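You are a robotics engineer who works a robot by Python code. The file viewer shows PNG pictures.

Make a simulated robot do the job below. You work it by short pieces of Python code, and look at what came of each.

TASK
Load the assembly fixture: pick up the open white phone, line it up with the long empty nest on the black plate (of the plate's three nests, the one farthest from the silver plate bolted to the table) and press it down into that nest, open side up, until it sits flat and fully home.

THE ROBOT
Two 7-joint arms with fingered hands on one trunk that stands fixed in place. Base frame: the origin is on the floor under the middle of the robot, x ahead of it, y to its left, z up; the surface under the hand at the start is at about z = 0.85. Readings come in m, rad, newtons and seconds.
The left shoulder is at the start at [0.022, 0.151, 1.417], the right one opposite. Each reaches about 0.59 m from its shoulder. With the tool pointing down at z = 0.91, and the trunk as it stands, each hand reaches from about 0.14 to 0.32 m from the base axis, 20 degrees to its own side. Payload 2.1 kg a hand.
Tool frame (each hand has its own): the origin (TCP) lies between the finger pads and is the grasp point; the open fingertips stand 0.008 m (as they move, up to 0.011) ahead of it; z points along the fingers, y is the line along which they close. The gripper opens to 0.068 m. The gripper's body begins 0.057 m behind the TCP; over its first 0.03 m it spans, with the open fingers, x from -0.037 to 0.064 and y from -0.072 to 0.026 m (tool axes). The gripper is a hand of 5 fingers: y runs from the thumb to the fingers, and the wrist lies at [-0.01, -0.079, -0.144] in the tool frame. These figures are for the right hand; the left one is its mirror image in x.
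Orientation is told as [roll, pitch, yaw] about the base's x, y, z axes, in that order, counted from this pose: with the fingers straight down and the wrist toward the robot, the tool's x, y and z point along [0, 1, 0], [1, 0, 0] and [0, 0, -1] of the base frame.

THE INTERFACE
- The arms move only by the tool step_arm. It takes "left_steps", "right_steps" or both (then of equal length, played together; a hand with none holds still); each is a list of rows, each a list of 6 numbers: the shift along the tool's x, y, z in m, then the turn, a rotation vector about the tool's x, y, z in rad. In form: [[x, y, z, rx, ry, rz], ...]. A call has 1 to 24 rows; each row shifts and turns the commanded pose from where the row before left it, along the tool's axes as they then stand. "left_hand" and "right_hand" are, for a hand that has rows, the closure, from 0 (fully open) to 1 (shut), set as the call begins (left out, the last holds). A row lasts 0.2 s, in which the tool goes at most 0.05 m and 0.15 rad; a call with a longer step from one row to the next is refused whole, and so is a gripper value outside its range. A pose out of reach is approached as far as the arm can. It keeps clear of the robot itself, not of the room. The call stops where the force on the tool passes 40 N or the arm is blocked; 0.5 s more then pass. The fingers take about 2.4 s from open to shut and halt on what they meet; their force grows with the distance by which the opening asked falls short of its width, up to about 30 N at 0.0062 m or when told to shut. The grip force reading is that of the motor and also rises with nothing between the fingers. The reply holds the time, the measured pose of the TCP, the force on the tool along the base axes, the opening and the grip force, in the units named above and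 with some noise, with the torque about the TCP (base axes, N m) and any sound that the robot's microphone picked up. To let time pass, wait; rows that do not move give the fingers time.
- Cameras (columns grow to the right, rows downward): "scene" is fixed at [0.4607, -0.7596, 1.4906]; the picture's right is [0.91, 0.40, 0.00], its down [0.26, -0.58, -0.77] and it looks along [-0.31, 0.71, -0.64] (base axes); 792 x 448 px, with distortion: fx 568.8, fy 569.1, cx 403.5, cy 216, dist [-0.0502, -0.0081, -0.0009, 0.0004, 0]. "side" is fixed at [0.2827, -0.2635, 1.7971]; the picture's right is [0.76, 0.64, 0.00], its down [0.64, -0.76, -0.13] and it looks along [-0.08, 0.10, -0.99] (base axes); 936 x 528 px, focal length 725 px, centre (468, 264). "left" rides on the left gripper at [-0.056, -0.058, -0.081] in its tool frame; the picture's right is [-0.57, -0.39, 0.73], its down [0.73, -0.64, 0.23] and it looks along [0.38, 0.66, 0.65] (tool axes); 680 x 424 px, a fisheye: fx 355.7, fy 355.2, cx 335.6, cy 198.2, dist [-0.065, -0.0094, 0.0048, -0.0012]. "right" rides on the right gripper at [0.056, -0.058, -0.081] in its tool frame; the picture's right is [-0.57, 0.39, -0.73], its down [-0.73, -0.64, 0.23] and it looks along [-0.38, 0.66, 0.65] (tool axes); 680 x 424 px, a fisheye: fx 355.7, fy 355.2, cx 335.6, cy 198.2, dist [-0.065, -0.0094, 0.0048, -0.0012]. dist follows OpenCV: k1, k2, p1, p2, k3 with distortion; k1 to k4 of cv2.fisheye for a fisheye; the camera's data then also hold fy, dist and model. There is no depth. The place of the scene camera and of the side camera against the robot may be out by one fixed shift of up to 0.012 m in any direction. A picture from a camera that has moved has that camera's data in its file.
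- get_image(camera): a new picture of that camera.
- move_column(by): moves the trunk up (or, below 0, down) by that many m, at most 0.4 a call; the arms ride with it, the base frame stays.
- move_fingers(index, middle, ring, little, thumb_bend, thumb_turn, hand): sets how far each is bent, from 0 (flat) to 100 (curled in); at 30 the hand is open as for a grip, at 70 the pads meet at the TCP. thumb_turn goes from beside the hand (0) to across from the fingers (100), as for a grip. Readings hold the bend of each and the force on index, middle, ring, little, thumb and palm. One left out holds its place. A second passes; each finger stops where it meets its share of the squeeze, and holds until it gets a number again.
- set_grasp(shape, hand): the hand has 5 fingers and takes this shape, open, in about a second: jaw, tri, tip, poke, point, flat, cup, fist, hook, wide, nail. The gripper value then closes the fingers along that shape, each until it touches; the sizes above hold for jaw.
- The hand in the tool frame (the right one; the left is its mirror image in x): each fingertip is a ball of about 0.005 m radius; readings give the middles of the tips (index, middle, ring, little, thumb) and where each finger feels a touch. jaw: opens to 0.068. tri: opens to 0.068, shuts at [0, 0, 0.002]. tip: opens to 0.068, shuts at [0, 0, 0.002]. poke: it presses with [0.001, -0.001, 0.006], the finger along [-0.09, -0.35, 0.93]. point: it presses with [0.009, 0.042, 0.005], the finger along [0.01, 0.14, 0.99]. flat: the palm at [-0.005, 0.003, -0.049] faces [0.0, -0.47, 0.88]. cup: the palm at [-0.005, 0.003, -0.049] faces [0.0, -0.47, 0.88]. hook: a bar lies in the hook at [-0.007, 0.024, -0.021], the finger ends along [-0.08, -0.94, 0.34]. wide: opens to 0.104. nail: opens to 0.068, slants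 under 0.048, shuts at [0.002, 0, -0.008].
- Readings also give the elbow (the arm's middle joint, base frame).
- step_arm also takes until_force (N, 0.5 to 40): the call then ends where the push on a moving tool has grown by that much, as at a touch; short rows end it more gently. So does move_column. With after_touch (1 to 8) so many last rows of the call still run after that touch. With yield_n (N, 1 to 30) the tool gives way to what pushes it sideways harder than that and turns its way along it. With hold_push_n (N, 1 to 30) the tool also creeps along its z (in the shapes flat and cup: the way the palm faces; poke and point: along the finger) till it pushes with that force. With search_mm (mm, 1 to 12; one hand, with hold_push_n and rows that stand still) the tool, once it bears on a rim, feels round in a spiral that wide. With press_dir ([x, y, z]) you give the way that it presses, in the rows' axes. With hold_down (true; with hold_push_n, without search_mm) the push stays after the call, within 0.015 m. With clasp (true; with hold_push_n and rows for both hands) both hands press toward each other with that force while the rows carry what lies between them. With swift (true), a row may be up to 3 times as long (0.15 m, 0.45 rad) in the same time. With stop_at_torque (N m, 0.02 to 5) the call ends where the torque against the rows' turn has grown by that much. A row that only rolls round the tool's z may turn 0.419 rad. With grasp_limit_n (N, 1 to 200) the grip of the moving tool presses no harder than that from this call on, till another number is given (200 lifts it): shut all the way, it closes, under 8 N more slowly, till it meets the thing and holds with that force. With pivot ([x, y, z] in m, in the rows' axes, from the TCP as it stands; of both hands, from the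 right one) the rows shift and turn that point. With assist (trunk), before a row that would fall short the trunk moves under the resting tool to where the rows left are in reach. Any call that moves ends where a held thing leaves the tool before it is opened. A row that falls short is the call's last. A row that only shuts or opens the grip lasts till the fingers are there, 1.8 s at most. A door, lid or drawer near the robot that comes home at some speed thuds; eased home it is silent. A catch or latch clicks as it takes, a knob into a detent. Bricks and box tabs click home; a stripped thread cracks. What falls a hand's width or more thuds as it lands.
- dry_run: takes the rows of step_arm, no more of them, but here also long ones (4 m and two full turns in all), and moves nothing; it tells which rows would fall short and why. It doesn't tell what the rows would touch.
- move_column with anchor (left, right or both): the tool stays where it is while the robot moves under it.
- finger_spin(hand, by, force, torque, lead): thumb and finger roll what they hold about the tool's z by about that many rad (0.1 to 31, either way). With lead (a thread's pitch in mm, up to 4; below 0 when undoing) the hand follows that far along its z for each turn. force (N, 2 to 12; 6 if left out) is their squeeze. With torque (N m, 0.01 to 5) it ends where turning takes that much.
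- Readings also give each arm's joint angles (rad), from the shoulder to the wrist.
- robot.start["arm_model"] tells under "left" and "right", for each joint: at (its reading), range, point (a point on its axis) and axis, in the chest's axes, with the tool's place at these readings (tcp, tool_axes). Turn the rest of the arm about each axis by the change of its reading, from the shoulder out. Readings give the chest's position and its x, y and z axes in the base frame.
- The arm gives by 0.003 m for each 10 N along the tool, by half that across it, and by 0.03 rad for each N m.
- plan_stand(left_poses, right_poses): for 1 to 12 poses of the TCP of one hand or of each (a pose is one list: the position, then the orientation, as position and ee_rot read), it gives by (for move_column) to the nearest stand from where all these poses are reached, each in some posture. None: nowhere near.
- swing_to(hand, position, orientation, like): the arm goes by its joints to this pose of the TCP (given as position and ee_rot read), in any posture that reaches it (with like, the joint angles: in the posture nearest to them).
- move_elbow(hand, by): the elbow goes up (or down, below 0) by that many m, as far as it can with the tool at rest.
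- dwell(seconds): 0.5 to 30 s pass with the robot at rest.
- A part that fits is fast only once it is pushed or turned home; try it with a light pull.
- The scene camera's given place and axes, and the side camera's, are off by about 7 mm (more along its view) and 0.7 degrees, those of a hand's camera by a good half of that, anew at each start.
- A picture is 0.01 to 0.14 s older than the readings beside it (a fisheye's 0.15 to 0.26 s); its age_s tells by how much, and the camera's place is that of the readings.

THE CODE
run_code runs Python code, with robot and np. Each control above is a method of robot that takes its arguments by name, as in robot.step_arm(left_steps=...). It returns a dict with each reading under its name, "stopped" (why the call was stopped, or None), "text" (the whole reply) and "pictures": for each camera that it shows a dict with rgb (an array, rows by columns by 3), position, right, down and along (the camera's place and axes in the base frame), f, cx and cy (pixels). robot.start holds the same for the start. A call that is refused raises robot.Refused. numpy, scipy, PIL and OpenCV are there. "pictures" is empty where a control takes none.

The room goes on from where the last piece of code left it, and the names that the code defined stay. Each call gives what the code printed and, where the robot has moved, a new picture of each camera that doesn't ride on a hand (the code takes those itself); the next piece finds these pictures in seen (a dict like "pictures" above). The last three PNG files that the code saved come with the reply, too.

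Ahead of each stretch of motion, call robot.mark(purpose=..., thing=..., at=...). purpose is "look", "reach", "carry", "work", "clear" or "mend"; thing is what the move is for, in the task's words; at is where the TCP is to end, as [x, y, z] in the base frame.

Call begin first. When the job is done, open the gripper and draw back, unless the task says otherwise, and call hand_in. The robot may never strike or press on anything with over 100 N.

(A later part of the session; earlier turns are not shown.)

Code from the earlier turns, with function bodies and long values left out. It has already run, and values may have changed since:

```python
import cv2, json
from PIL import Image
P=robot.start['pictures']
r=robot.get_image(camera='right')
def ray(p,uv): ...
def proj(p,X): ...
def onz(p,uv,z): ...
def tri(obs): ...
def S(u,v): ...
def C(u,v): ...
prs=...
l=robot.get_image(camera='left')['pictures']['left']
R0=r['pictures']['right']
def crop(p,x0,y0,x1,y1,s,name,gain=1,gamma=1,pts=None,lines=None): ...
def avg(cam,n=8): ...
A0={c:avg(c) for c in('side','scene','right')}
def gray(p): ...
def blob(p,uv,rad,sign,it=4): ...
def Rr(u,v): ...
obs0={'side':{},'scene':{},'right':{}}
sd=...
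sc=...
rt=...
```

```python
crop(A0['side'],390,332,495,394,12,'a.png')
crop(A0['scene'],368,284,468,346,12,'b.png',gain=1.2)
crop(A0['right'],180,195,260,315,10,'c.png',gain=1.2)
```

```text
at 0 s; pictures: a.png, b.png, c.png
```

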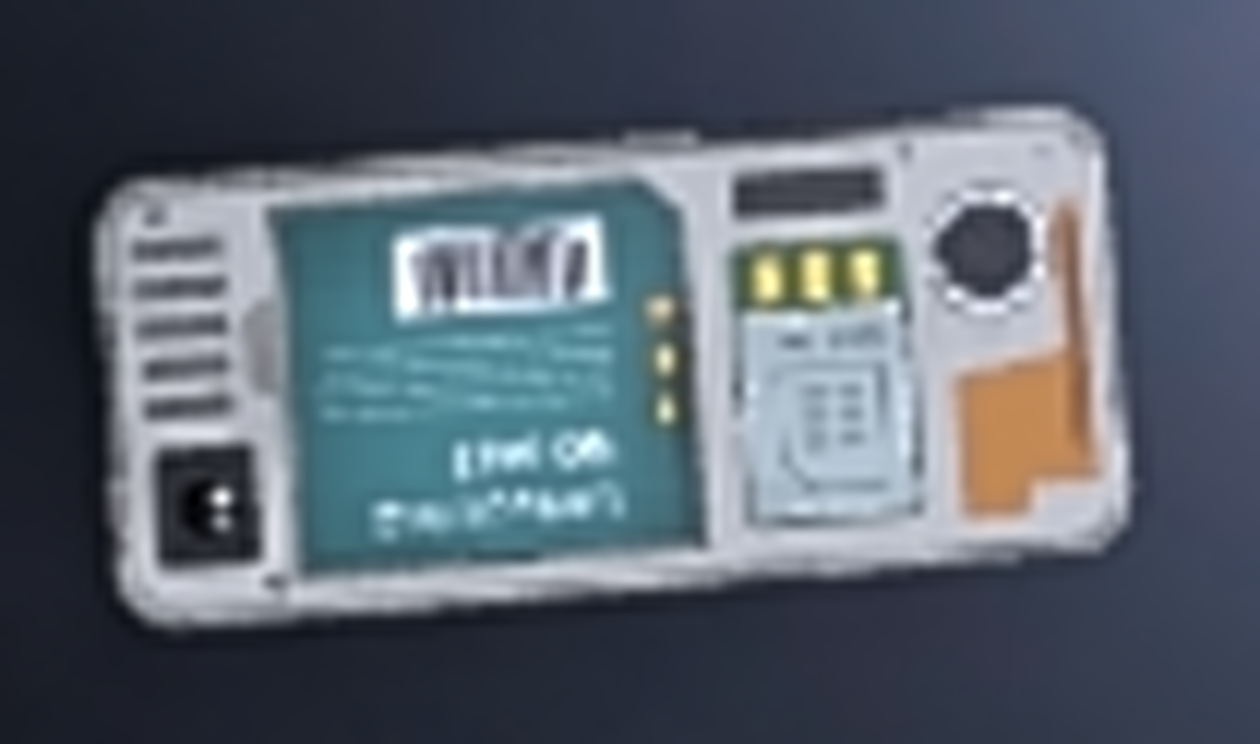

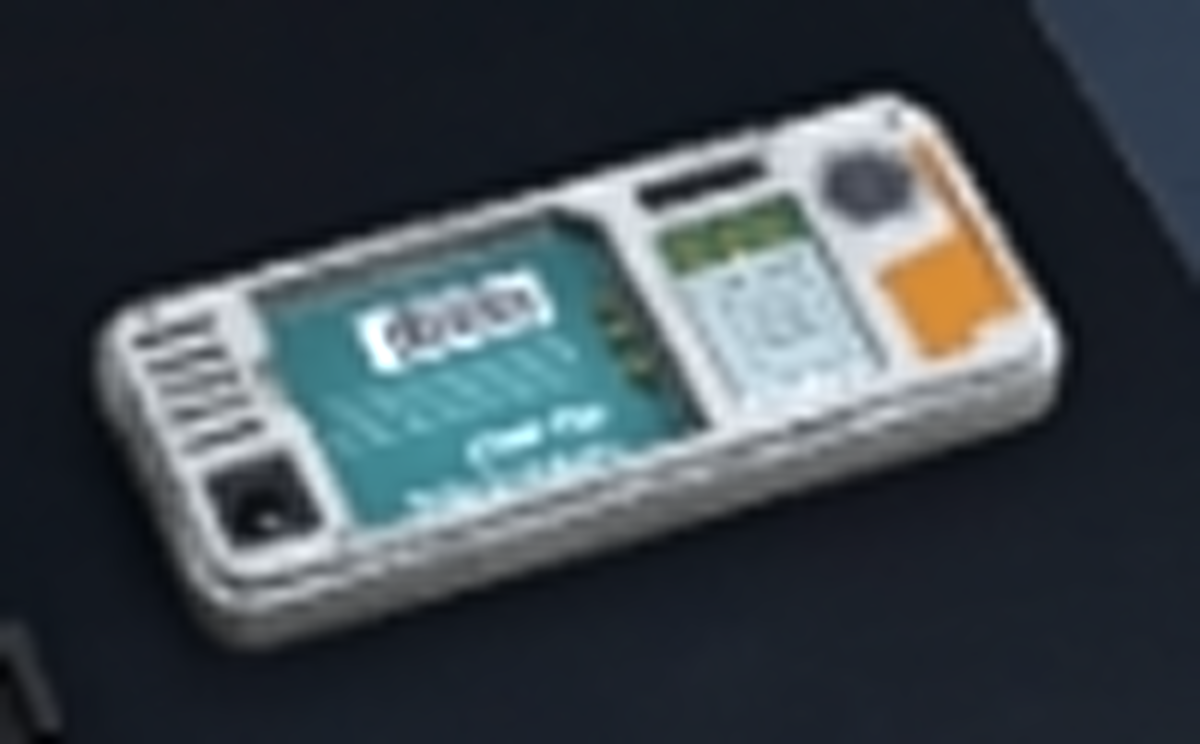

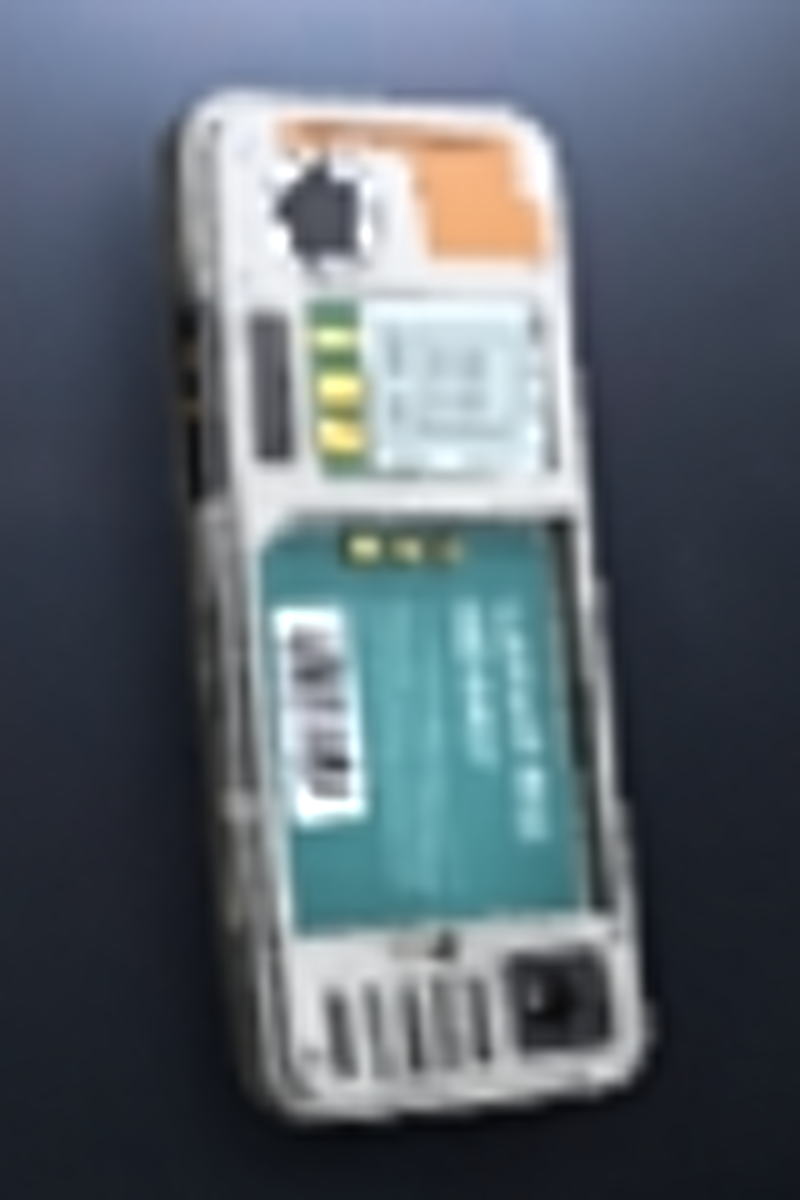

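```python
from scipy.spatial.transform import Rotation as Rot
from scipy.optimize import least_squares
R00=np.array([[0,1,0],[1,0,0],[0,0,-1.]]).T
def Rtool(e): return Rot.from_euler('xyz',e).as_matrix()@R00
def tips(st,h='right'): return np.array(st[h+'_position'])+np.array(st[h+'_fingertips'])@Rtool(st[h+'_ee_rot']).T
def ballline(p,X,rad=.005):
    d=X-p['position'];D=np.linalg.norm(d);d/=D
    a=np.cross(d,[0.3,0.1,1]);a/=np.linalg.norm(a);b=np.cross(d,a)
    t=np.linspace(0,2*np.pi,30)
    return proj(p,X+rad*(np.cos(t)[:,None]*a+np.sin(t)[:,None]*b))
st0=robot.start
T=tips(st0);TL=tips(st0,'left')
crop(A0['right'],230,150,480,400,5,'a.png',gain=1.8,lines=[ballline(A0['right'],X) for X in T])
crop(A0['scene'],320,0,580,160,5,'b.png',gain=1.2,lines=[ballline(A0['scene'],X) for X in list(T)+list(TL)])
crop(A0['side'],340,90,760,330,3,'c.png',gain=1.2,lines=[ballline(A0['side'],X) for X in list(T)+list(TL)])
Rt=Rtool(st0['right_ee_rot'])
print(Rt.T@(A0['right']['position']-st0['right_position']),Rt.T@A0['right']['right'],Rt.T@A0['right']['down'],Rt.T@A0['right']['along'])
print(r.keys())
```

```text
[ 0.0548 -0.0577 -0.0807] [-0.566   0.3865 -0.7282] [-0.7332 -0.6398  0.2303] [-0.3769  0.6642  0.6455]
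dict_keys(['stopped', 'text', 'taken', 'pictures'])
at 0 s; pictures: a.png, b.png, c.png
```

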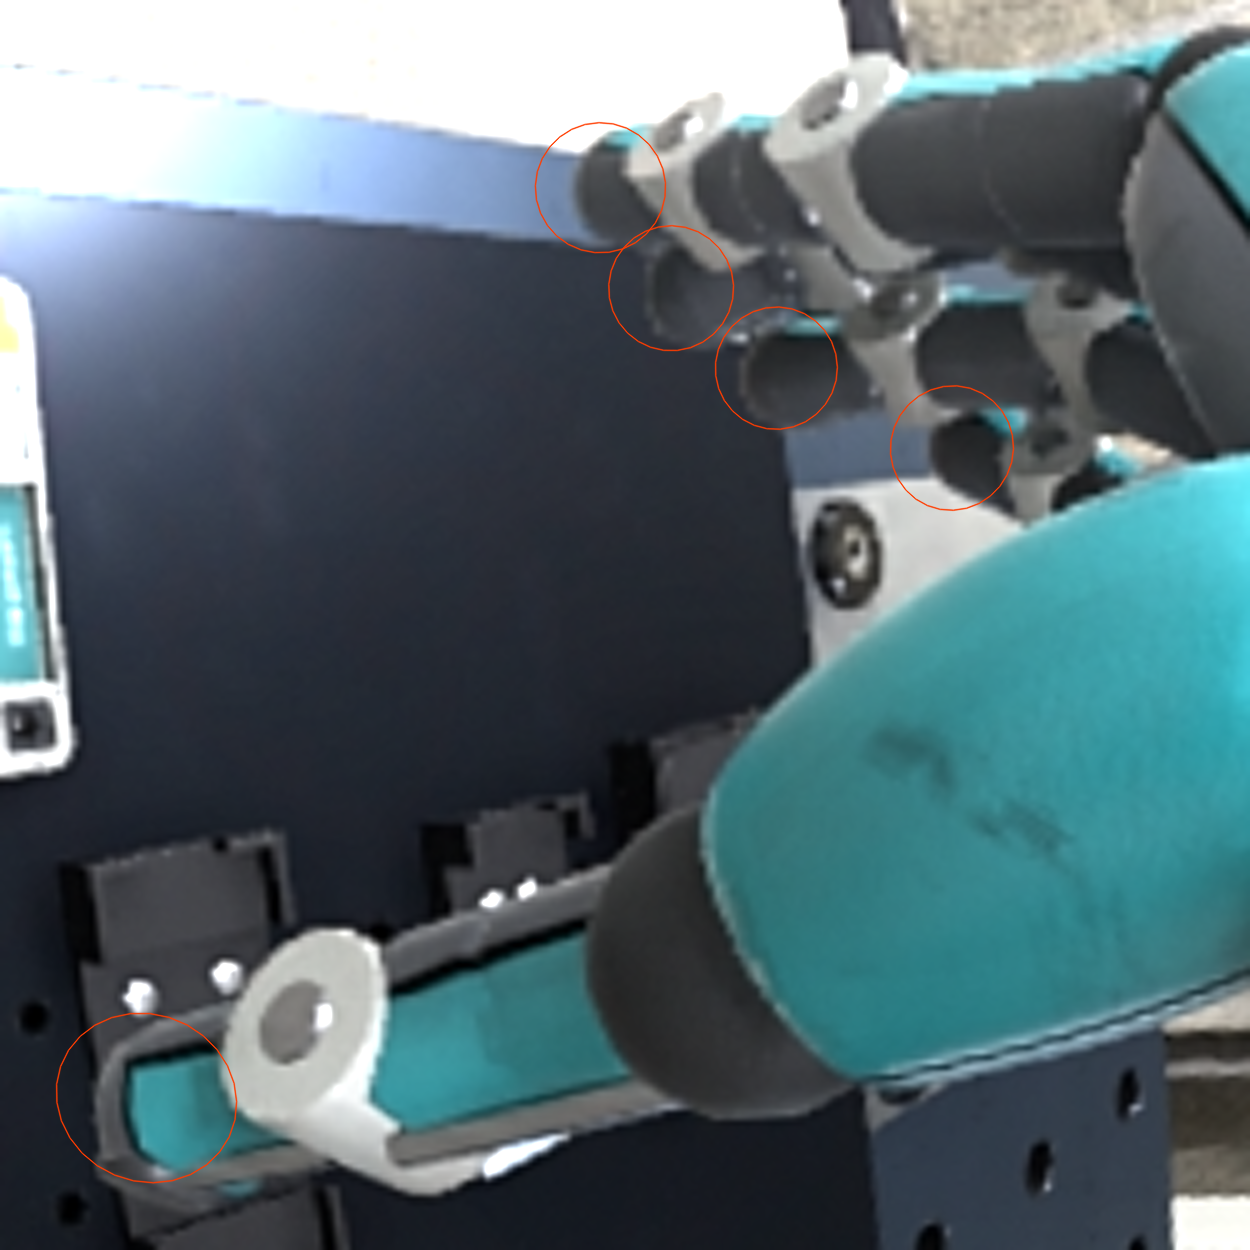

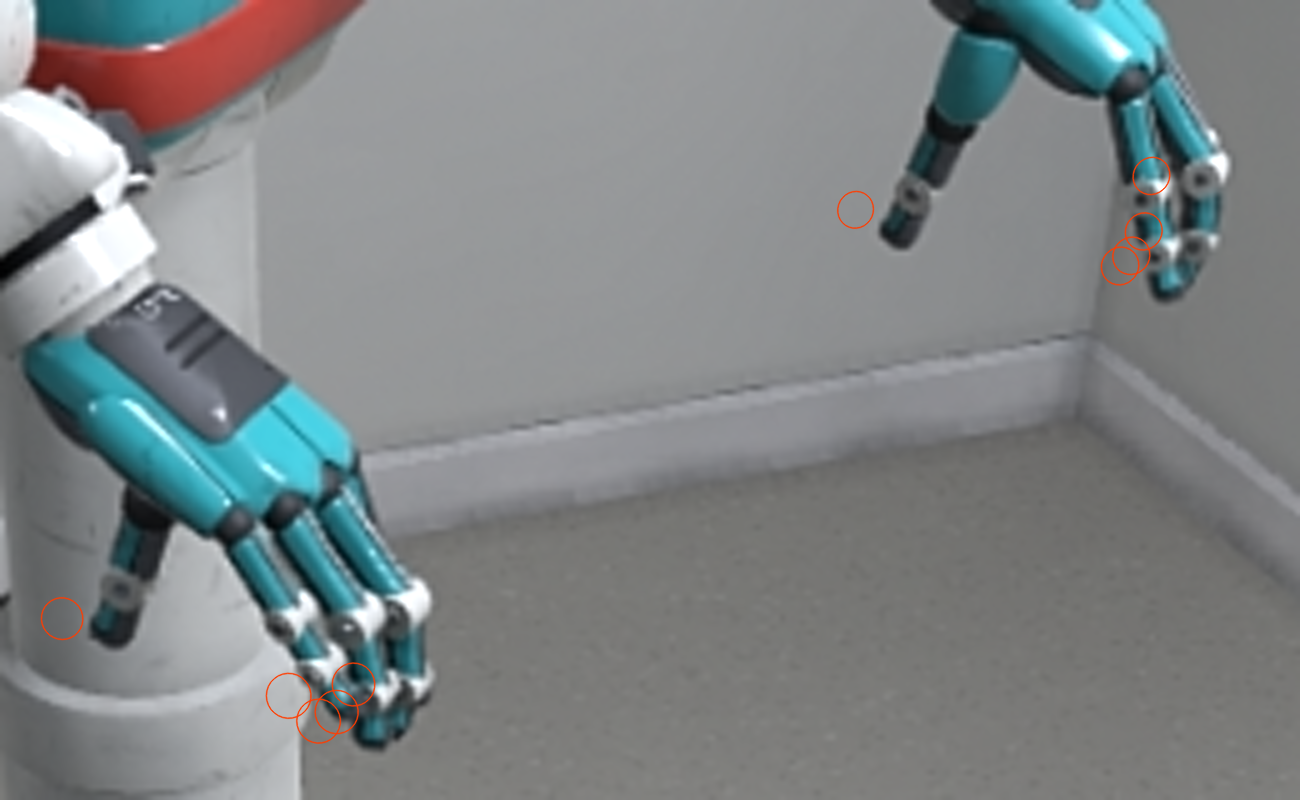

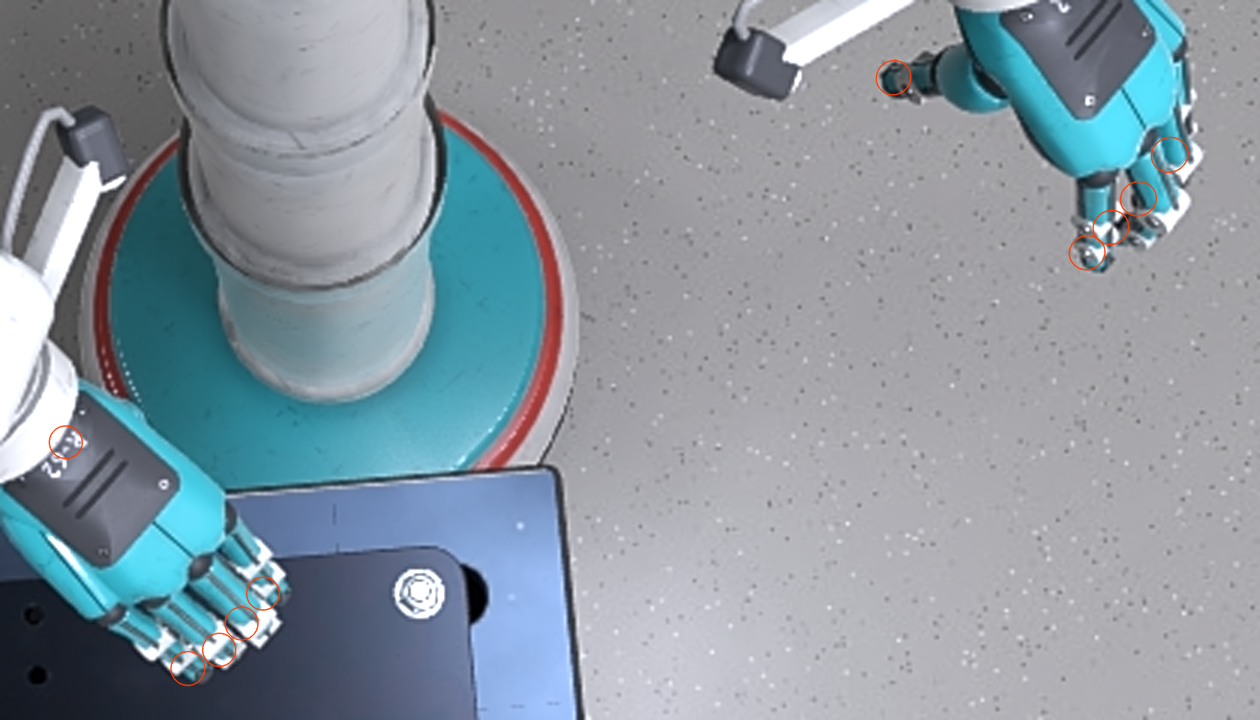

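```python
def U(x0,y0,s): return lambda u,v: np.array([x0+(u+.5)/s-.5,y0+(v+.5)/s-.5])
a=U(390,332,12);b=U(368,284,12);c=U(180,195,10)
obs0['side'].update(p_spk=a(985,248),p_cam=a(208,504),p_slot=a(808,192),p_bar=a(500,270),p_or=a(957,375))
obs0['scene'].update(p_spk=b(867,185),p_cam=b(264,499),p_slot=b(700,184),p_bar=b(455,322),p_or=b(878,270))
obs0['right'].update(p_spk=c(322,212),p_cam=c(557,1002),p_slot=c(272,386),p_bar=c(320,715),p_or=c(428,258))
a=U(285,375,12);b=U(280,330,12);c=U(220,305,10)
obs0['side'].update(nLt=a(80,190),nRt=a(1180,98),nRb=a(1208,620),nLb=a(106,716))
obs0['scene'].update(nLt=b(68,362),nRt=b(1075,64),nRb=b(1238,438),nLb=b(180,763))
obs0['right'].update(nLt=c(452,1117),nRt=c(272,180),nRb=c(668,108),nLb=c(805,983))
obs0['side']['bolt']=blob(A0['side'],(480,287.5),12,1)
obs0['scene']['bolt']=blob(A0['scene'],(429,262),10,1)
obs0['right']['bolt']=blob(A0['right'],(137,197),14,1)
b=U(320,0,5);a=U(340,90,3);c=U(230,150,5)
tipobs=[('scene',A0['scene'],T[4],b(113,625),1),('scene',A0['scene'],T[2],b(373,728),1),('scene',A0['scene'],T[1],b(392,720),1.5),('scene',A0['scene'],TL[4],b(900,231),1.2),('scene',A0['scene'],TL[0],b(1168,283),1.2),
('side',A0['side'],TL[4],a(893,82),2),('side',A0['side'],TL[0],a(1095,256),2),('side',A0['side'],T[3],a(195,668),2),('side',A0['side'],T[0],a(273,592),2),
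('right',A0['right'],T[0],c(632,188),3),('right',A0['right'],T[1],c(703,293),3),('right',A0['right'],T[2],c(798,375),3),('right',A0['right'],T[3],c(983,458),3),('right',A0['right'],T[4],c(180,1105),3)]
def corr(p,x):
    B=np.stack([p['right'],p['down'],p['along']],1)
    u,_,vt=np.linalg.svd(B);B=u@vt
    q=dict(p);q['position']=p['position']+B@x[:3]
    B2=B@Rot.from_rotvec(x[3:]).as_matrix()
    q['right'],q['down'],q['along']=B2.T
    return q
views=[(c,A0[c],obs0[c]) for c in('side','scene','right')]
hidx={'1':1.5,'2':2.5,'3':3.5,'4':4.5,'5':5.5,'0':-1.5,'m1':-2.5}
def model_pt(k,g,free):
    # nest frame: u along the nest, v toward the robot
    cx,cy,z,th,pitch,hw,hs,nl,nw,nh,ou,ov=g
    if k[0]=='h': loc=[hw*(1 if k[1]=='R' else -1),pitch*hidx[k[2:]],0]
    elif k in('s1','s2','s3','s4'): loc=[hw*(1 if k in('s2','s3') else -1),pitch*(.5 if k in('s1','s2') else -.5),hs]
    elif k[0]=='n': loc=[ou+nl*(1 if k[1]=='R' else -1),ov+nw*(1 if k[2]=='t' else -1),nh]
    else: return free[k]
    return np.array([cx,cy,z])+Rot.from_euler('z',th).apply(loc)
def BA(views,tipobs,verbose=True,extra=None):
    names=sorted({k for _,_,o in views for k in o if k[0] not in 'hn' and k not in('s1','s2','s3','s4')})
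    f0=[tri([(p,o[k]) for _,p,o in views if k in o])[0] for k in names]
    nv=len(views)
    x0=np.r_[np.zeros(18),[.206,-.411,.896,np.radians(45),.025,.0225,.004,.056,.026,.014,0,0],np.zeros(6*nv),np.ravel(f0)]
    ci={'side':0,'scene':6,'right':12}
    def un(x):
        return {c:x[i:i+6] for c,i in ci.items()},x[18:30],x[30:30+6*nv].reshape(-1,6),dict(zip(names,x[30+6*nv:].reshape(-1,3)))
    def res(x,det=False):
        cc,g,vv,fr=un(x);out=[]
        for i,(c,p,o) in enumerate(views):
            q=corr(corr(p,cc[c]),vv[i]);ks=list(o)
            e=proj(q,[model_pt(k,g,fr) for k in ks])-np.array([o[k] for k in ks])
            w=np.array([.2 if k[0] in 'hs' else (1.2 if k=='bolt' else .45) for k in ks])*(p.get('w',1.3) if c=='right' else 1)
            if det: print(c,{k:tuple(np.round(v,1).tolist()) for k,v in zip(ks,e)})
            out.append((e/w[:,None]).ravel())
            out.append(vv[i]/(np.r_[[.0005]*3,[.0015]*3] if c=='right' else 1e-5))
        for c,p,X,uv,w in tipobs:
            e=proj(corr(p,cc[c]),X)[0]-uv
            if det: print('tip',c,e.round(1))
            out.append(e/w)
        for c in ci: out.append(cc[c]/(np.r_[[.003]*3,[.005]*3] if c=='right' else np.r_[[.008]*3,[.009]*3]))
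        out.append(g[10:12]/.0005)
        if extra: out.append(extra(cc,g,fr))
        return np.concatenate(out)
    s=least_squares(res,x0,x_scale=.001,loss='soft_l1',f_scale=2)
    sd=np.sqrt(np.diag(np.linalg.inv(s.jac.T@s.jac)))
    if verbose: res(s.x,True)
    cc,g,vv,fr=un(s.x)
    print(cc);print('g',g,np.degrees(g[3]));print('sd',sd[18:30]);print(fr)
    return cc,g,vv,fr
cc,g,vv,fr=BA(views,tipobs)
```

```text
side {'hL1': (0.0, 0.0), 'hL2': (-0.0, 0.0), 'hL3': (-0.0, -0.1), 'hL4': (0.1, 0.1), 'hL5': (0.0, 0.0), 'hR1': (0.1, -0.0), 'hR2': (0.0, 0.0), 'hR4': (-0.0, 0.0), 'hR5': (0.1, -0.0), 'hL0': (0.2, -0.0), 'hR0': (0.0, -0.2), 'hLm1': (0.2, -0.1), 'hRm1': (0.2, -0.2), 's1': (-0.2, -0.1), 's2': (-0.2, -0.1), 's3': (-0.0, 0.2), 's4': (-0.2, 0.3), 'p_spk': (0.2, 0.1), 'p_cam': (-0.0, 0.1), 'p_slot': (-0.0, 0.1), 'p_bar': (-0.1, 0.1), 'p_or': (0.0, 0.1), 'nLt': (-0.3, 0.0), 'nRt': (-0.7, -0.0), 'nRb': (-0.1, 0.2), 'nLb': (-0.2, 0.0), 'bolt': (-0.0, -0.4)}
scene {'hL1': (-0.2, 0.0), 'hL2': (0.0, 0.1), 'hL3': (0.0, 0.0), 'hL4': (0.0, -0.1), 'hL5': (0.0, -0.0), 'hR1': (0.0, -0.0), 'hR2': (0.1, 0.1), 'hR3': (0.1, -0.0), 'hR4': (0.0, -0.1), 'hR5': (-0.0, -0.1), 'hL0': (0.2, -0.1), 'hR0': (0.0, -0.0), 'hLm1': (0.1, -0.2), 'hRm1': (0.1, -0.2), 's1': (-0.2, 0.0), 's2': (-0.2, 0.0), 's3': (-0.1, 0.2), 's4': (-0.1, 0.3), 'p_spk': (-0.0, -0.1), 'p_cam': (-0.1, -0.0), 'p_slot': (0.2, -0.1), 'p_bar': (0.1, -0.0), 'p_or': (-0.0, -0.0), 'nLt': (0.1, -0.4), 'nRt': (0.4, 0.2), 'nRb': (-0.1, 0.2), 'nLb': (-0.2, 0.1), 'bolt': (-0.9, 0.6)}
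right {'hR1': (-0.1, -0.1), 'hR2': (0.1, 0.0), 'hR3': (-0.1, 0.1), 'hR4': (0.1, -0.0), 'hR5': (-0.4, -0.0), 'hL1': (0.1, -0.1), 'hL2': (0.2, -0.2), 'hL3': (0.0, 0.1), 'hL4': (0.1, -0.1), 'hL5': (-0.2, -0.0), 's2': (-0.0, 0.4), 's3': (0.3, 0.1), 'p_spk': (-0.1, 0.2), 'p_cam': (-0.1, -0.2), 'p_slot': (-0.2, 0.2), 'p_bar': (-0.1, -0.1), 'p_or': (-0.1, -0.0), 'nLt': (-0.1, -0.3), 'nRt': (0.4, -0.2), 'nRb': (-0.7, -0.1), 'nLb': (0.0, -0.0), 'bolt': (0.7, -1.0)}
tip scene [0.5 0. ]
tip scene [-0.6  0. ]
tip scene [-0.8 -0.1]
tip scene [ 0.5 -0.6]
tip scene [-0.5  0.5]
tip side [ 3.1 -0.8]
tip side [ 0.  -0.2]
tip side [-0.4 -0.7]
tip side [-1.3 -0.1]
tip right [-0.8  1.7]
tip right [-1.3  0.4]
tip right [ 0.4 -0.3]
tip right [-2.  -1.1]
tip right [ 2.8 -0.7]
{'side': array([-0.003 ,  0.0025,  0.0001,  0.0033,  0.0013, -0.0057]), 'scene': array([-0.0064,  0.0036, -0.0051,  0.0072, -0.0071, -0.0095]), 'right': array([-0.0024, -0.0014, -0.0015, -0.0051,  0.0014,  0.0008])}
g [ 0.2018 -0.4134  0.8939  0.7884  0.025   0.0228  0.0038  0.0552  0.026
  0.0138  0.0009  0.0003] 45.17253306689408
sd [0.0011 0.0013 0.0016 0.0032 0.0001 0.0001 0.0002 0.0003 0.0002 0.0004
 0.0002 0.0002]
{'bolt': array([ 0.2372, -0.1892,  0.9017]), 'p_bar': array([ 0.245 , -0.2909,  0.9001]), 'p_cam': array([ 0.2382, -0.3277,  0.9055]), 'p_or': array([ 0.2875, -0.2686,  0.906 ]), 'p_slot': array([ 0.2641, -0.2645,  0.9058]), 'p_spk': array([ 0.2816, -0.257 ,  0.9062])}
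at 0 s; pictures: none, as the robot has not moved
```

```python
from scipy.ndimage import map_coordinates
Q0={c:corr(A0[c],cc[c]) for c in A0}
def ortho(p,ctr,th,z,hl=.065,hw=.035,res=.0001):
    u=np.arange(-hl,hl,res)+res/2;v=np.arange(hw,-hw,-res)-res/2
    uu,vv_=np.meshgrid(u,v)
    X=np.stack([ctr[0]+uu*np.cos(th)-vv_*np.sin(th),ctr[1]+uu*np.sin(th)+vv_*np.cos(th),np.full_like(uu,z)],-1)
    sm=X[::1,::1].reshape(-1,3)
    uv=projf(p,sm).reshape(X.shape[0],X.shape[1],2).astype(np.float32)
    return cv2.remap(p['rgb'].astype(np.float32),uv[...,0],uv[...,1],cv2.INTER_CUBIC)
def projf(p,X):
    X=np.array(X,float).reshape(-1,3)-p['position']
    x,y,z=X@p['right'],X@p['down'],X@p['along'];m=p.get('model')
    if m=='fisheye':
        rr=np.hypot(x,y)+1e-12;t=np.arctan2(rr,z);k=p['dist'];td=t*(1+k[0]*t**2+k[1]*t**4+k[2]*t**6+k[3]*t**8);x,y=x/rr*td,y/rr*td
    else:
        x,y=x/z,y/z
        if m=='radial':
            k1,k2,p1,p2,k3=p['dist'];r2=x*x+y*y;f=1+k1*r2+k2*r2**2+k3*r2**3
            x,y=x*f+2*p1*x*y+p2*(r2+2*x*x),y*f+p1*(r2+2*y*y)+2*p2*x*y
    return np.stack([p['f']*x+p['cx'],p.get('fy',p['f'])*y+p['cy']],1)
proj=projf
def rrect(hl,hw,rc,n=8):
    pts=[]
    for i,(sx,sy) in enumerate([(1,1),(-1,1),(-1,-1),(1,-1)]):
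        t=np.linspace(0,np.pi/2,n)+i*np.pi/2
        pts+=list(np.stack([sx*(hl-rc)+rc*np.cos(t),sy*(hw-rc)+rc*np.sin(t)],1))
    pts.append(pts[0]);o=[]
    for a,b in zip(pts[:-1],pts[1:]):
        m=max(1,int(np.linalg.norm(b-a)/.004));o+=[a+(b-a)*j/m for j in range(m)]
    return np.array(o+[o[0]])
def place(xy,ctr,th,z): return np.c_[np.array(ctr[:2])+np.array(xy)@np.array([[np.cos(th),np.sin(th)],[-np.sin(th),np.cos(th)]]),np.full(len(xy),z)]
gs=cv2.resize(gray(A0['side'])[332:394,390:495],None,fx=12,fy=12,interpolation=cv2.INTER_CUBIC)
cs,_=cv2.findContours((gs>115).astype(np.uint8),cv2.RETR_EXTERNAL,cv2.CHAIN_APPROX_NONE)
cn=max(cs,key=cv2.contourArea)[:,0,:]
W=onz(Q0['side'],(cn+.5)/12-.5+[390,332],.903)[:,:2]
def sdf(x):
    d=(W-x[:2])@np.array([[np.cos(x[2]),-np.sin(x[2])],[np.sin(x[2]),np.cos(x[2])]])
    q=np.abs(d)-(x[3:5]-x[5]);return np.linalg.norm(np.maximum(q,0),axis=1)+np.minimum(q.max(1),0)-x[5]
s=least_squares(sdf,[.26,-.29,.78,.052,.023,.006],loss='soft_l1',f_scale=.0003);ph=s.x;print(ph,np.degrees(ph[2]))
L=lambda p:[proj(p,place(rrect(*ph[3:6]),ph,ph[2],z)) for z in(g[2],.9035)]
crop(Q0['scene'],368,284,468,346,12,'b.png',gain=1.5,lines=L(Q0['scene']))
crop(Q0['right'],180,195,260,315,10,'c.png',gain=1.5,lines=L(Q0['right']))
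o=np.vstack([ortho(Q0[c],g[:2],g[3],g[2]+g[9]) for c in('side','scene')])
Image.fromarray(np.clip(o*3,0,255).astype(np.uint8)).save('a.png')
yaw=ph[2]-np.pi/2
print(robot.plan_stand(right_poses=[[ph[0],ph[1],.902,0,0,yaw],[ph[0],ph[1],.96,0,0,yaw],[g[0],g[1],.91,0,0,yaw],[g[0],g[1],.96,0,0,yaw]]))
```

```text
[ 0.2605 -0.2904  0.786   0.0513  0.0223  0.0052] 45.03583881775783
{'stopped': None, 'text': 'by: -0.2', 'by': -0.2, 'pictures': {}}
at 0 s; pictures: scene, side, b.png, c.png, a.png
```

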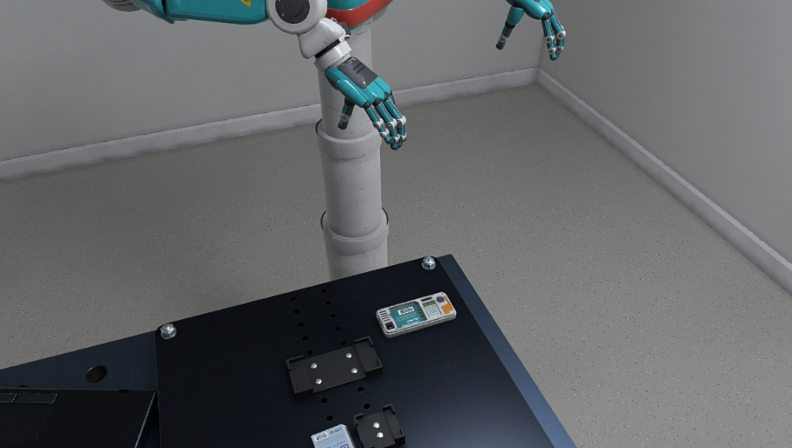

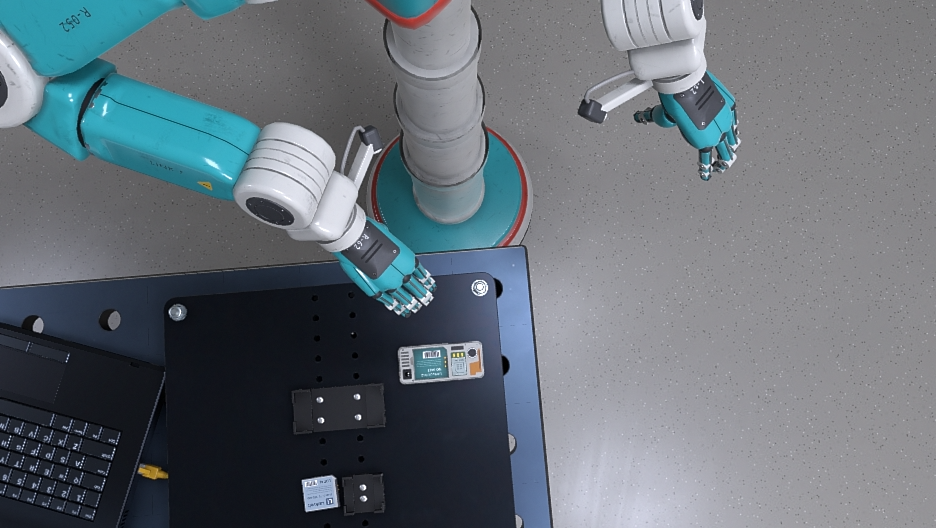

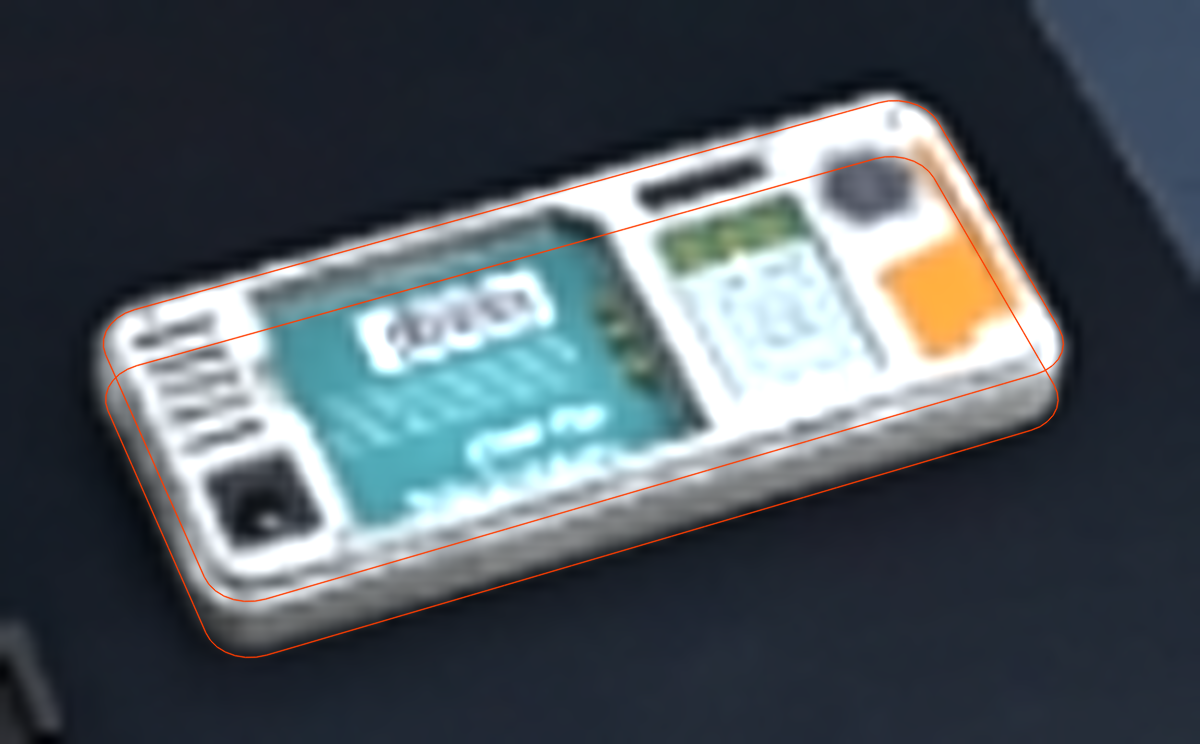

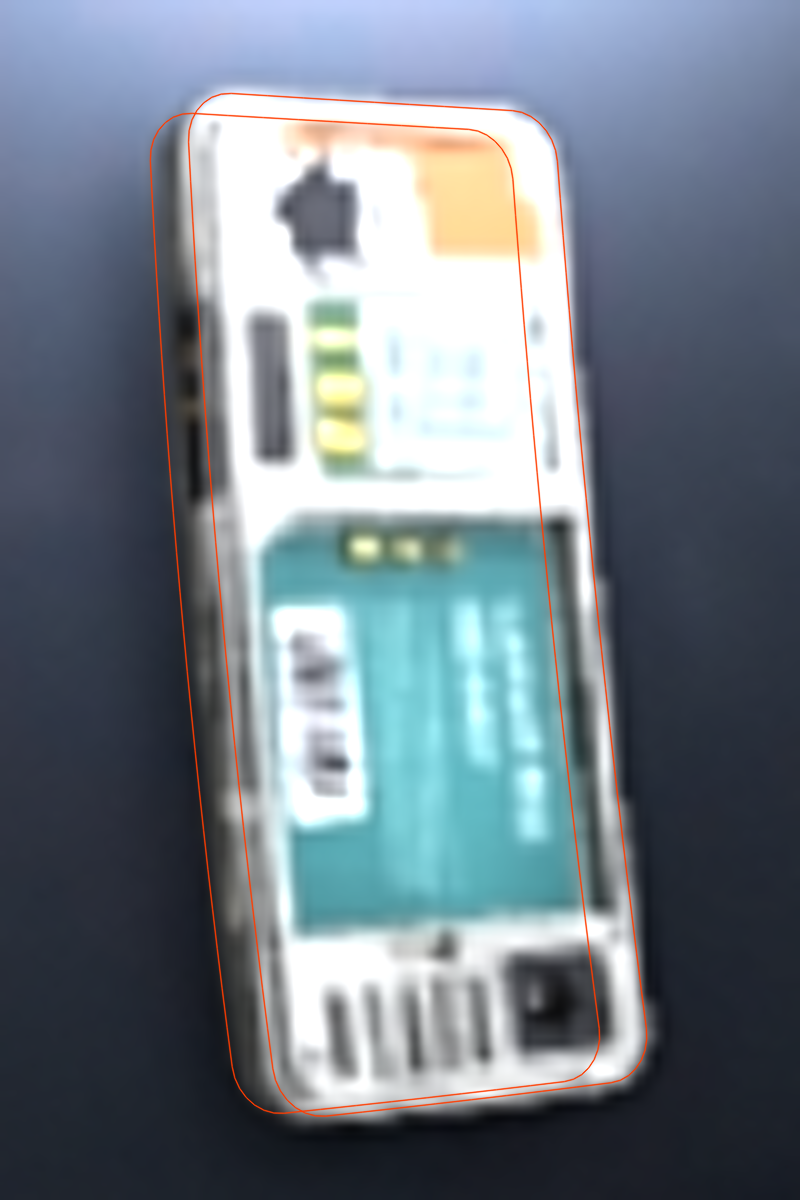

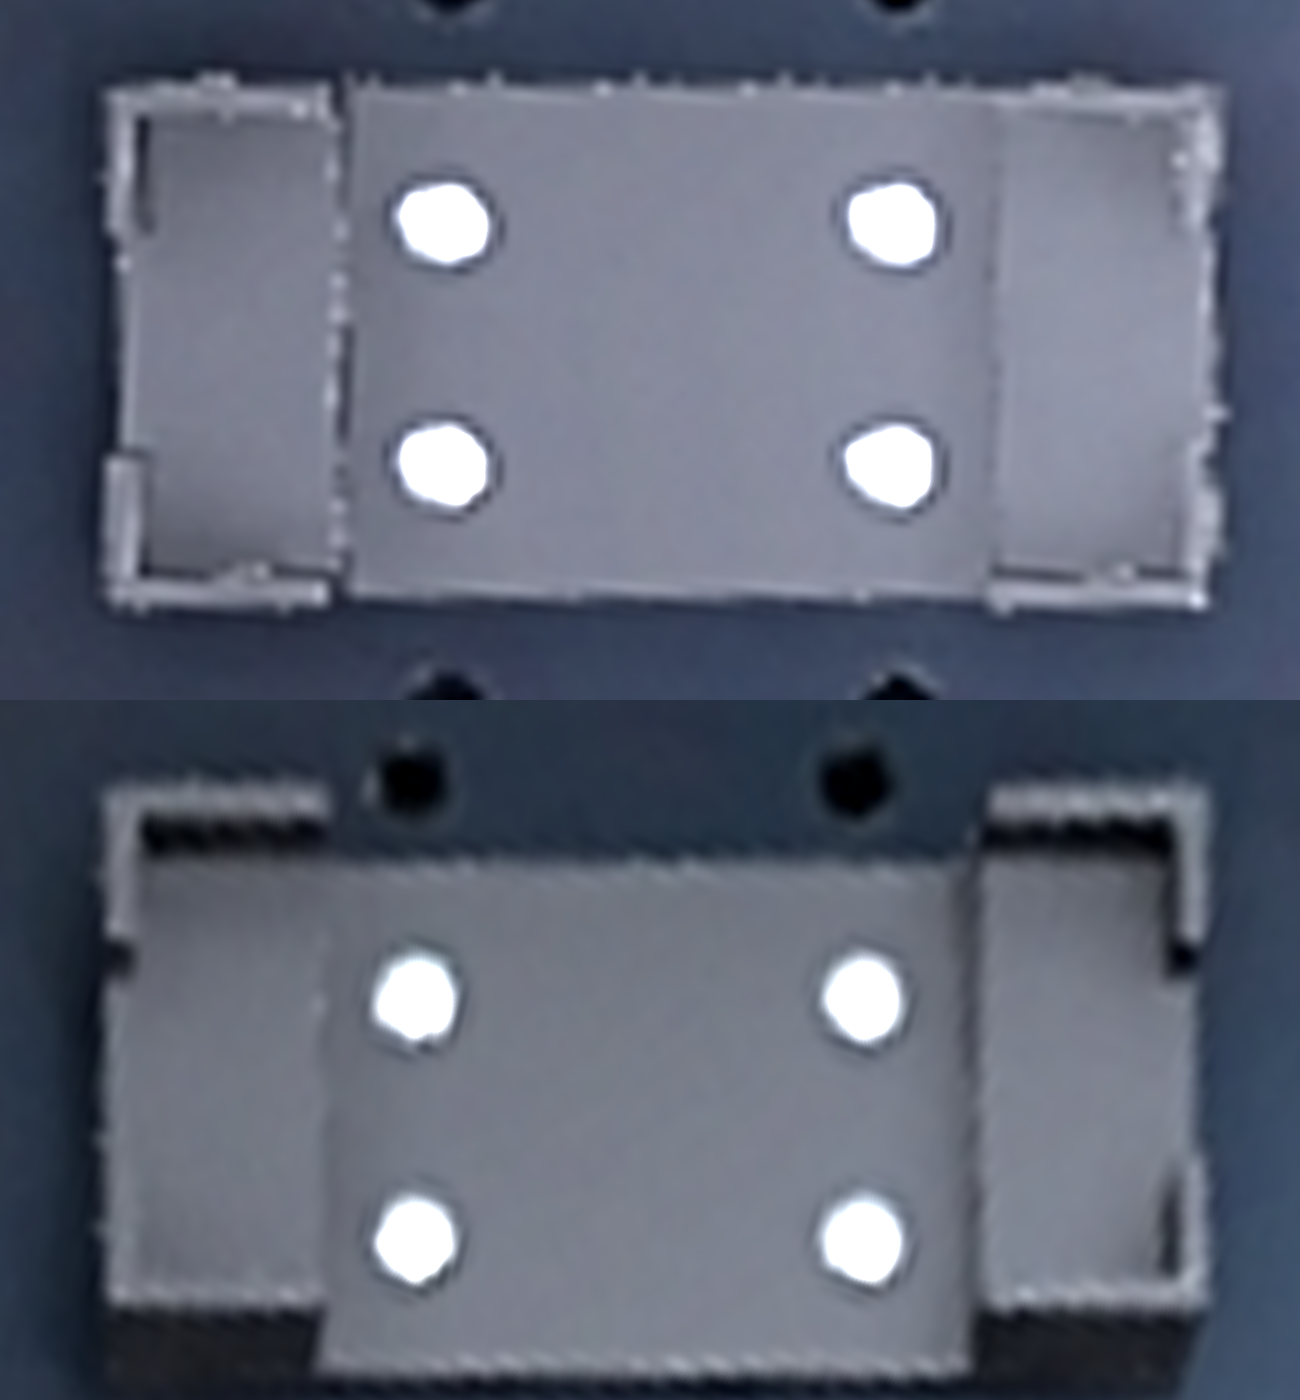

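```python
def rows_to(p0,R0_,wps,n,ease=True):
    # wps: list of positions (polyline); final rotation wps_R
    pts,R1=wps
    pts=np.array([p0]+list(pts));d=np.r_[0,np.cumsum(np.linalg.norm(np.diff(pts,axis=0),axis=1))]+np.arange(len(pts))*1e-9
    t=np.linspace(0,1,n+1)
    if ease and n>2: t=.6*(3*t**2-2*t**3)+.4*t
    rv=Rot.from_matrix(R0_.T@R1).as_rotvec()
    ps=np.stack([np.interp(t*d[-1],d,pts[:,i]) for i in range(3)],1);Rs=[R0_@Rot.from_rotvec(rv*a).as_matrix() for a in t]
    return [np.r_[Rs[i].T@(ps[i+1]-ps[i]),Rot.from_matrix(Rs[i].T@Rs[i+1]).as_rotvec()].tolist() for i in range(n)]
def show(r):
    print('stopped',r['stopped'],'t',r.get('time'))
    for k in r:
        if k.startswith('right_') or 'sound' in k: print(' ',k,r[k])
cp=np.array(st0['right_position']);cR=Rtool([0,0,0])
ux=np.array([np.cos(ph[2]),np.sin(ph[2]),0])
tgt=np.array([ph[0],ph[1],1.145]);Rg=Rtool([0,0,ph[2]-np.pi/2])
rows=rows_to(cp,cR,([tgt],Rg),8)
d=robot.dry_run(right_steps=rows);print(d['text'])
```

```text
every row is in reach
right fingertips at the last pose, as now bent (base frame): [[0.289, -0.313, 1.143], [0.282, -0.322, 1.142], [0.274, -0.33, 1.145], [0.266, -0.335, 1.157], [0.232, -0.262, 1.144]]
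at 0 s; pictures: scene, side
```

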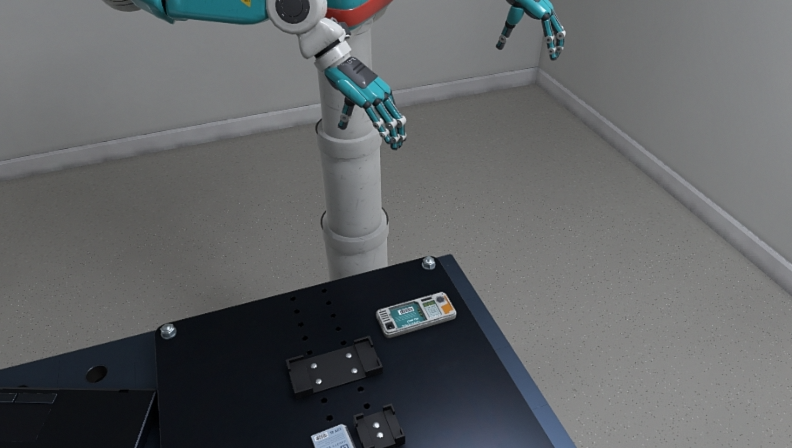

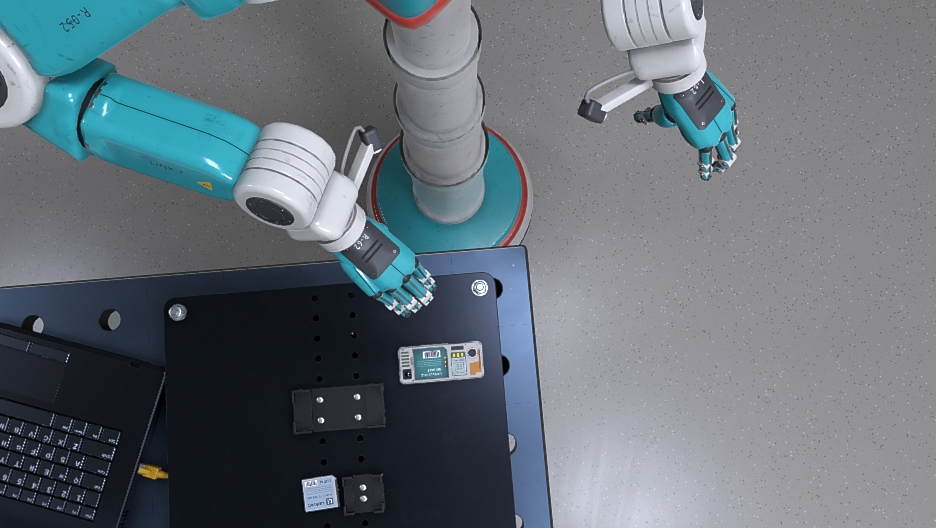

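```python
robot.mark(purpose='reach',thing='open white phone',at=[float(ph[0]),float(ph[1]),0.9055])
r=robot.set_grasp(shape='tri',hand='right');show(r)
r1=robot.step_arm(right_steps=rows);show(r1);cp=tgt.copy();cR=Rg.copy()
A1={c:avg(c,4) for c in('side','scene','right')}
r2=robot.move_column(by=-0.2);show(r2);cp[2]-=.2
print(r2['text'])
A2={c:avg(c,4) for c in('side','scene','right')}
crop(A1['right'],0,0,680,424,2,'a.png',gain=1.5)
crop(A2['right'],0,0,680,424,2,'b.png',gain=1.2)
```

```text
stopped None t 0.9
  right_position [0.1765, -0.2433, 1.1393]
  right_ee_rot [0.001, 0.002, 0.001]
  right_force [0.0, 0.6, 0.1]
  right_torque [0.0, 0.01, 0.01]
  right_width 0.0641
  right_grasp_force 0.1
  right_shape tri
  right_bend [31.0, 30.0, 93.0, 92.0, 33.0, 97.0]
  right_finger forces [0.0, 0.1, 0.0, 0.0, 0.0, 0.0]
  right_fingertips [[0.0065, 0.0376, 0.0023], [-0.0066, 0.0389, 0.0026], [-0.016, -0.0039, -0.0349], [-0.0245, -0.0063, -0.036], [0.0001, -0.0387, 0.0007]]
  right_joint angles [-1.035, 0.777, 0.426, 2.491, 0.452, -0.881, 0.511]
  right_elbow [-0.0947, -0.3099, 1.3225]
stopped None t 3.6
  right_position [0.2585, -0.2895, 1.1441]
  right_ee_rot [0.001, 0.0, -0.782]
  right_force [0.5, 0.5, 0.4]
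  right_torque [-0.03, -0.03, 0.02]
  right_width 0.0641
  right_grasp_force 0.0
  right_shape tri
  right_bend [31.0, 30.0, 95.0, 96.0, 33.0, 97.0]
  right_finger forces [0.1, 0.0, 0.0, 0.0, 0.1, 0.1]
  right_fingertips [[0.0065, 0.0376, 0.0023], [-0.0066, 0.0389, 0.0026], [-0.0157, -0.0038, -0.0361], [-0.0235, -0.0046, -0.0393], [0.0001, -0.0387, 0.0007]]
  right_joint angles [-0.26, 0.635, 0.124, 2.232, 0.122, -1.566, 0.995]
  right_elbow [0.0024, -0.2871, 1.2433]
side [0. 0. 0.] [0. 0. 0.]
scene [0. 0. 0.] [0. 0. 0.]
right [0. 0. 0.] [0. 0. 0.]
stopped None t 6.7
  right_position [0.2594, -0.2895, 0.9459]
  right_ee_rot [0.001, 0.0, -0.782]
  right_force [-0.2, 0.2, 0.7]
  right_torque [-0.04, 0.03, 0.01]
  right_width 0.0641
  right_grasp_force 0.1
  right_shape tri
  right_bend [31.0, 30.0, 95.0, 96.0, 33.0, 97.0]
  right_finger forces [0.0, 0.2, 0.1, 0.1, 0.0, 0.1]
  right_fingertips [[0.0065, 0.0376, 0.0023], [-0.0066, 0.0389, 0.0026], [-0.0157, -0.0038, -0.0361], [-0.0235, -0.0046, -0.0393], [0.0001, -0.0387, 0.0007]]
  right_joint angles [-0.195, 0.339, 0.283, 2.265, -0.003, -1.581, 0.675]
  right_elbow [0.0038, -0.2305, 1.0173]
time: 6.7
left_position: [0.3005, -0.0044, 0.9729]
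left_ee_rot: [0.003, 0.001, 0.0]
left_force: [-0.7, 0.4, -0.4]
left_torque: [0.01, 0.0, -0.02]
left_width: 0.0674
left_grasp_force: 0.1
left_shape: jaw
left_bend: [30.0, 30.0, 30.0, 30.0, 30.0, 97.0]
left_finger forces: [0.0, 0.0, 0.0, 0.2, 0.0, 0.0]
left_fingertips: [[-0.004, 0.038, 0.0017], [0.0071, 0.0388, 0.003], [0.0179, 0.0394, 0.0], [0.029, 0.0373, -0.0116], [0.0007, -0.0388, 0.0008]]
left_joint angles: [0.307, 0.016, -0.752, 2.079, -0.253, -1.777, 0.667]
left_elbow: [0.1055, 0.1359, 1.0103]
right_position: [0.2594, -0.2895, 0.9459]
right_ee_rot: [0.001, 0.0, -0.782]
right_force: [-0.2, 0.2, 0.7]
right_torque: [-0.04, 0.03, 0.01]
right_width: 0.0641
right_grasp_force: 0.1
right_shape: tri
right_bend: [31.0, 30.0, 95.0, 96.0, 33.0, 97.0]
right_finger forces: [0.0, 0.2, 0.1, 0.1, 0.0, 0.1]
right_fingertips: [[0.0065, 0.0376, 0.0023], [-0.0066, 0.0389, 0.0026], [-0.0157, -0.0038, -0.0361], [-0.0235, -0.0046, -0.0393], [0.0001, -0.0387, 0.0007]]
right_joint angles: [-0.195, 0.339, 0.283, 2.265, -0.003, -1.581, 0.675]
right_elbow: [0.0038, -0.2305, 1.0173]
trunk travel left (down, up): [-0.456, 0.448]
chest position: [0.0128, -0.0021, 1.2177]
chest axes: [[0.9989, 0.0001, -0.0466], [0.0, 1.0, 0.0012], [0.0466, -0.0012, 0.9989]]
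side [0. 0. 0.] [0. 0. 0.]
scene [0. 0. 0.] [0. 0. 0.]
right [0. 0. 0.] [0. 0. 0.]
at 7 s; pictures: scene, side, a.png, b.png
```

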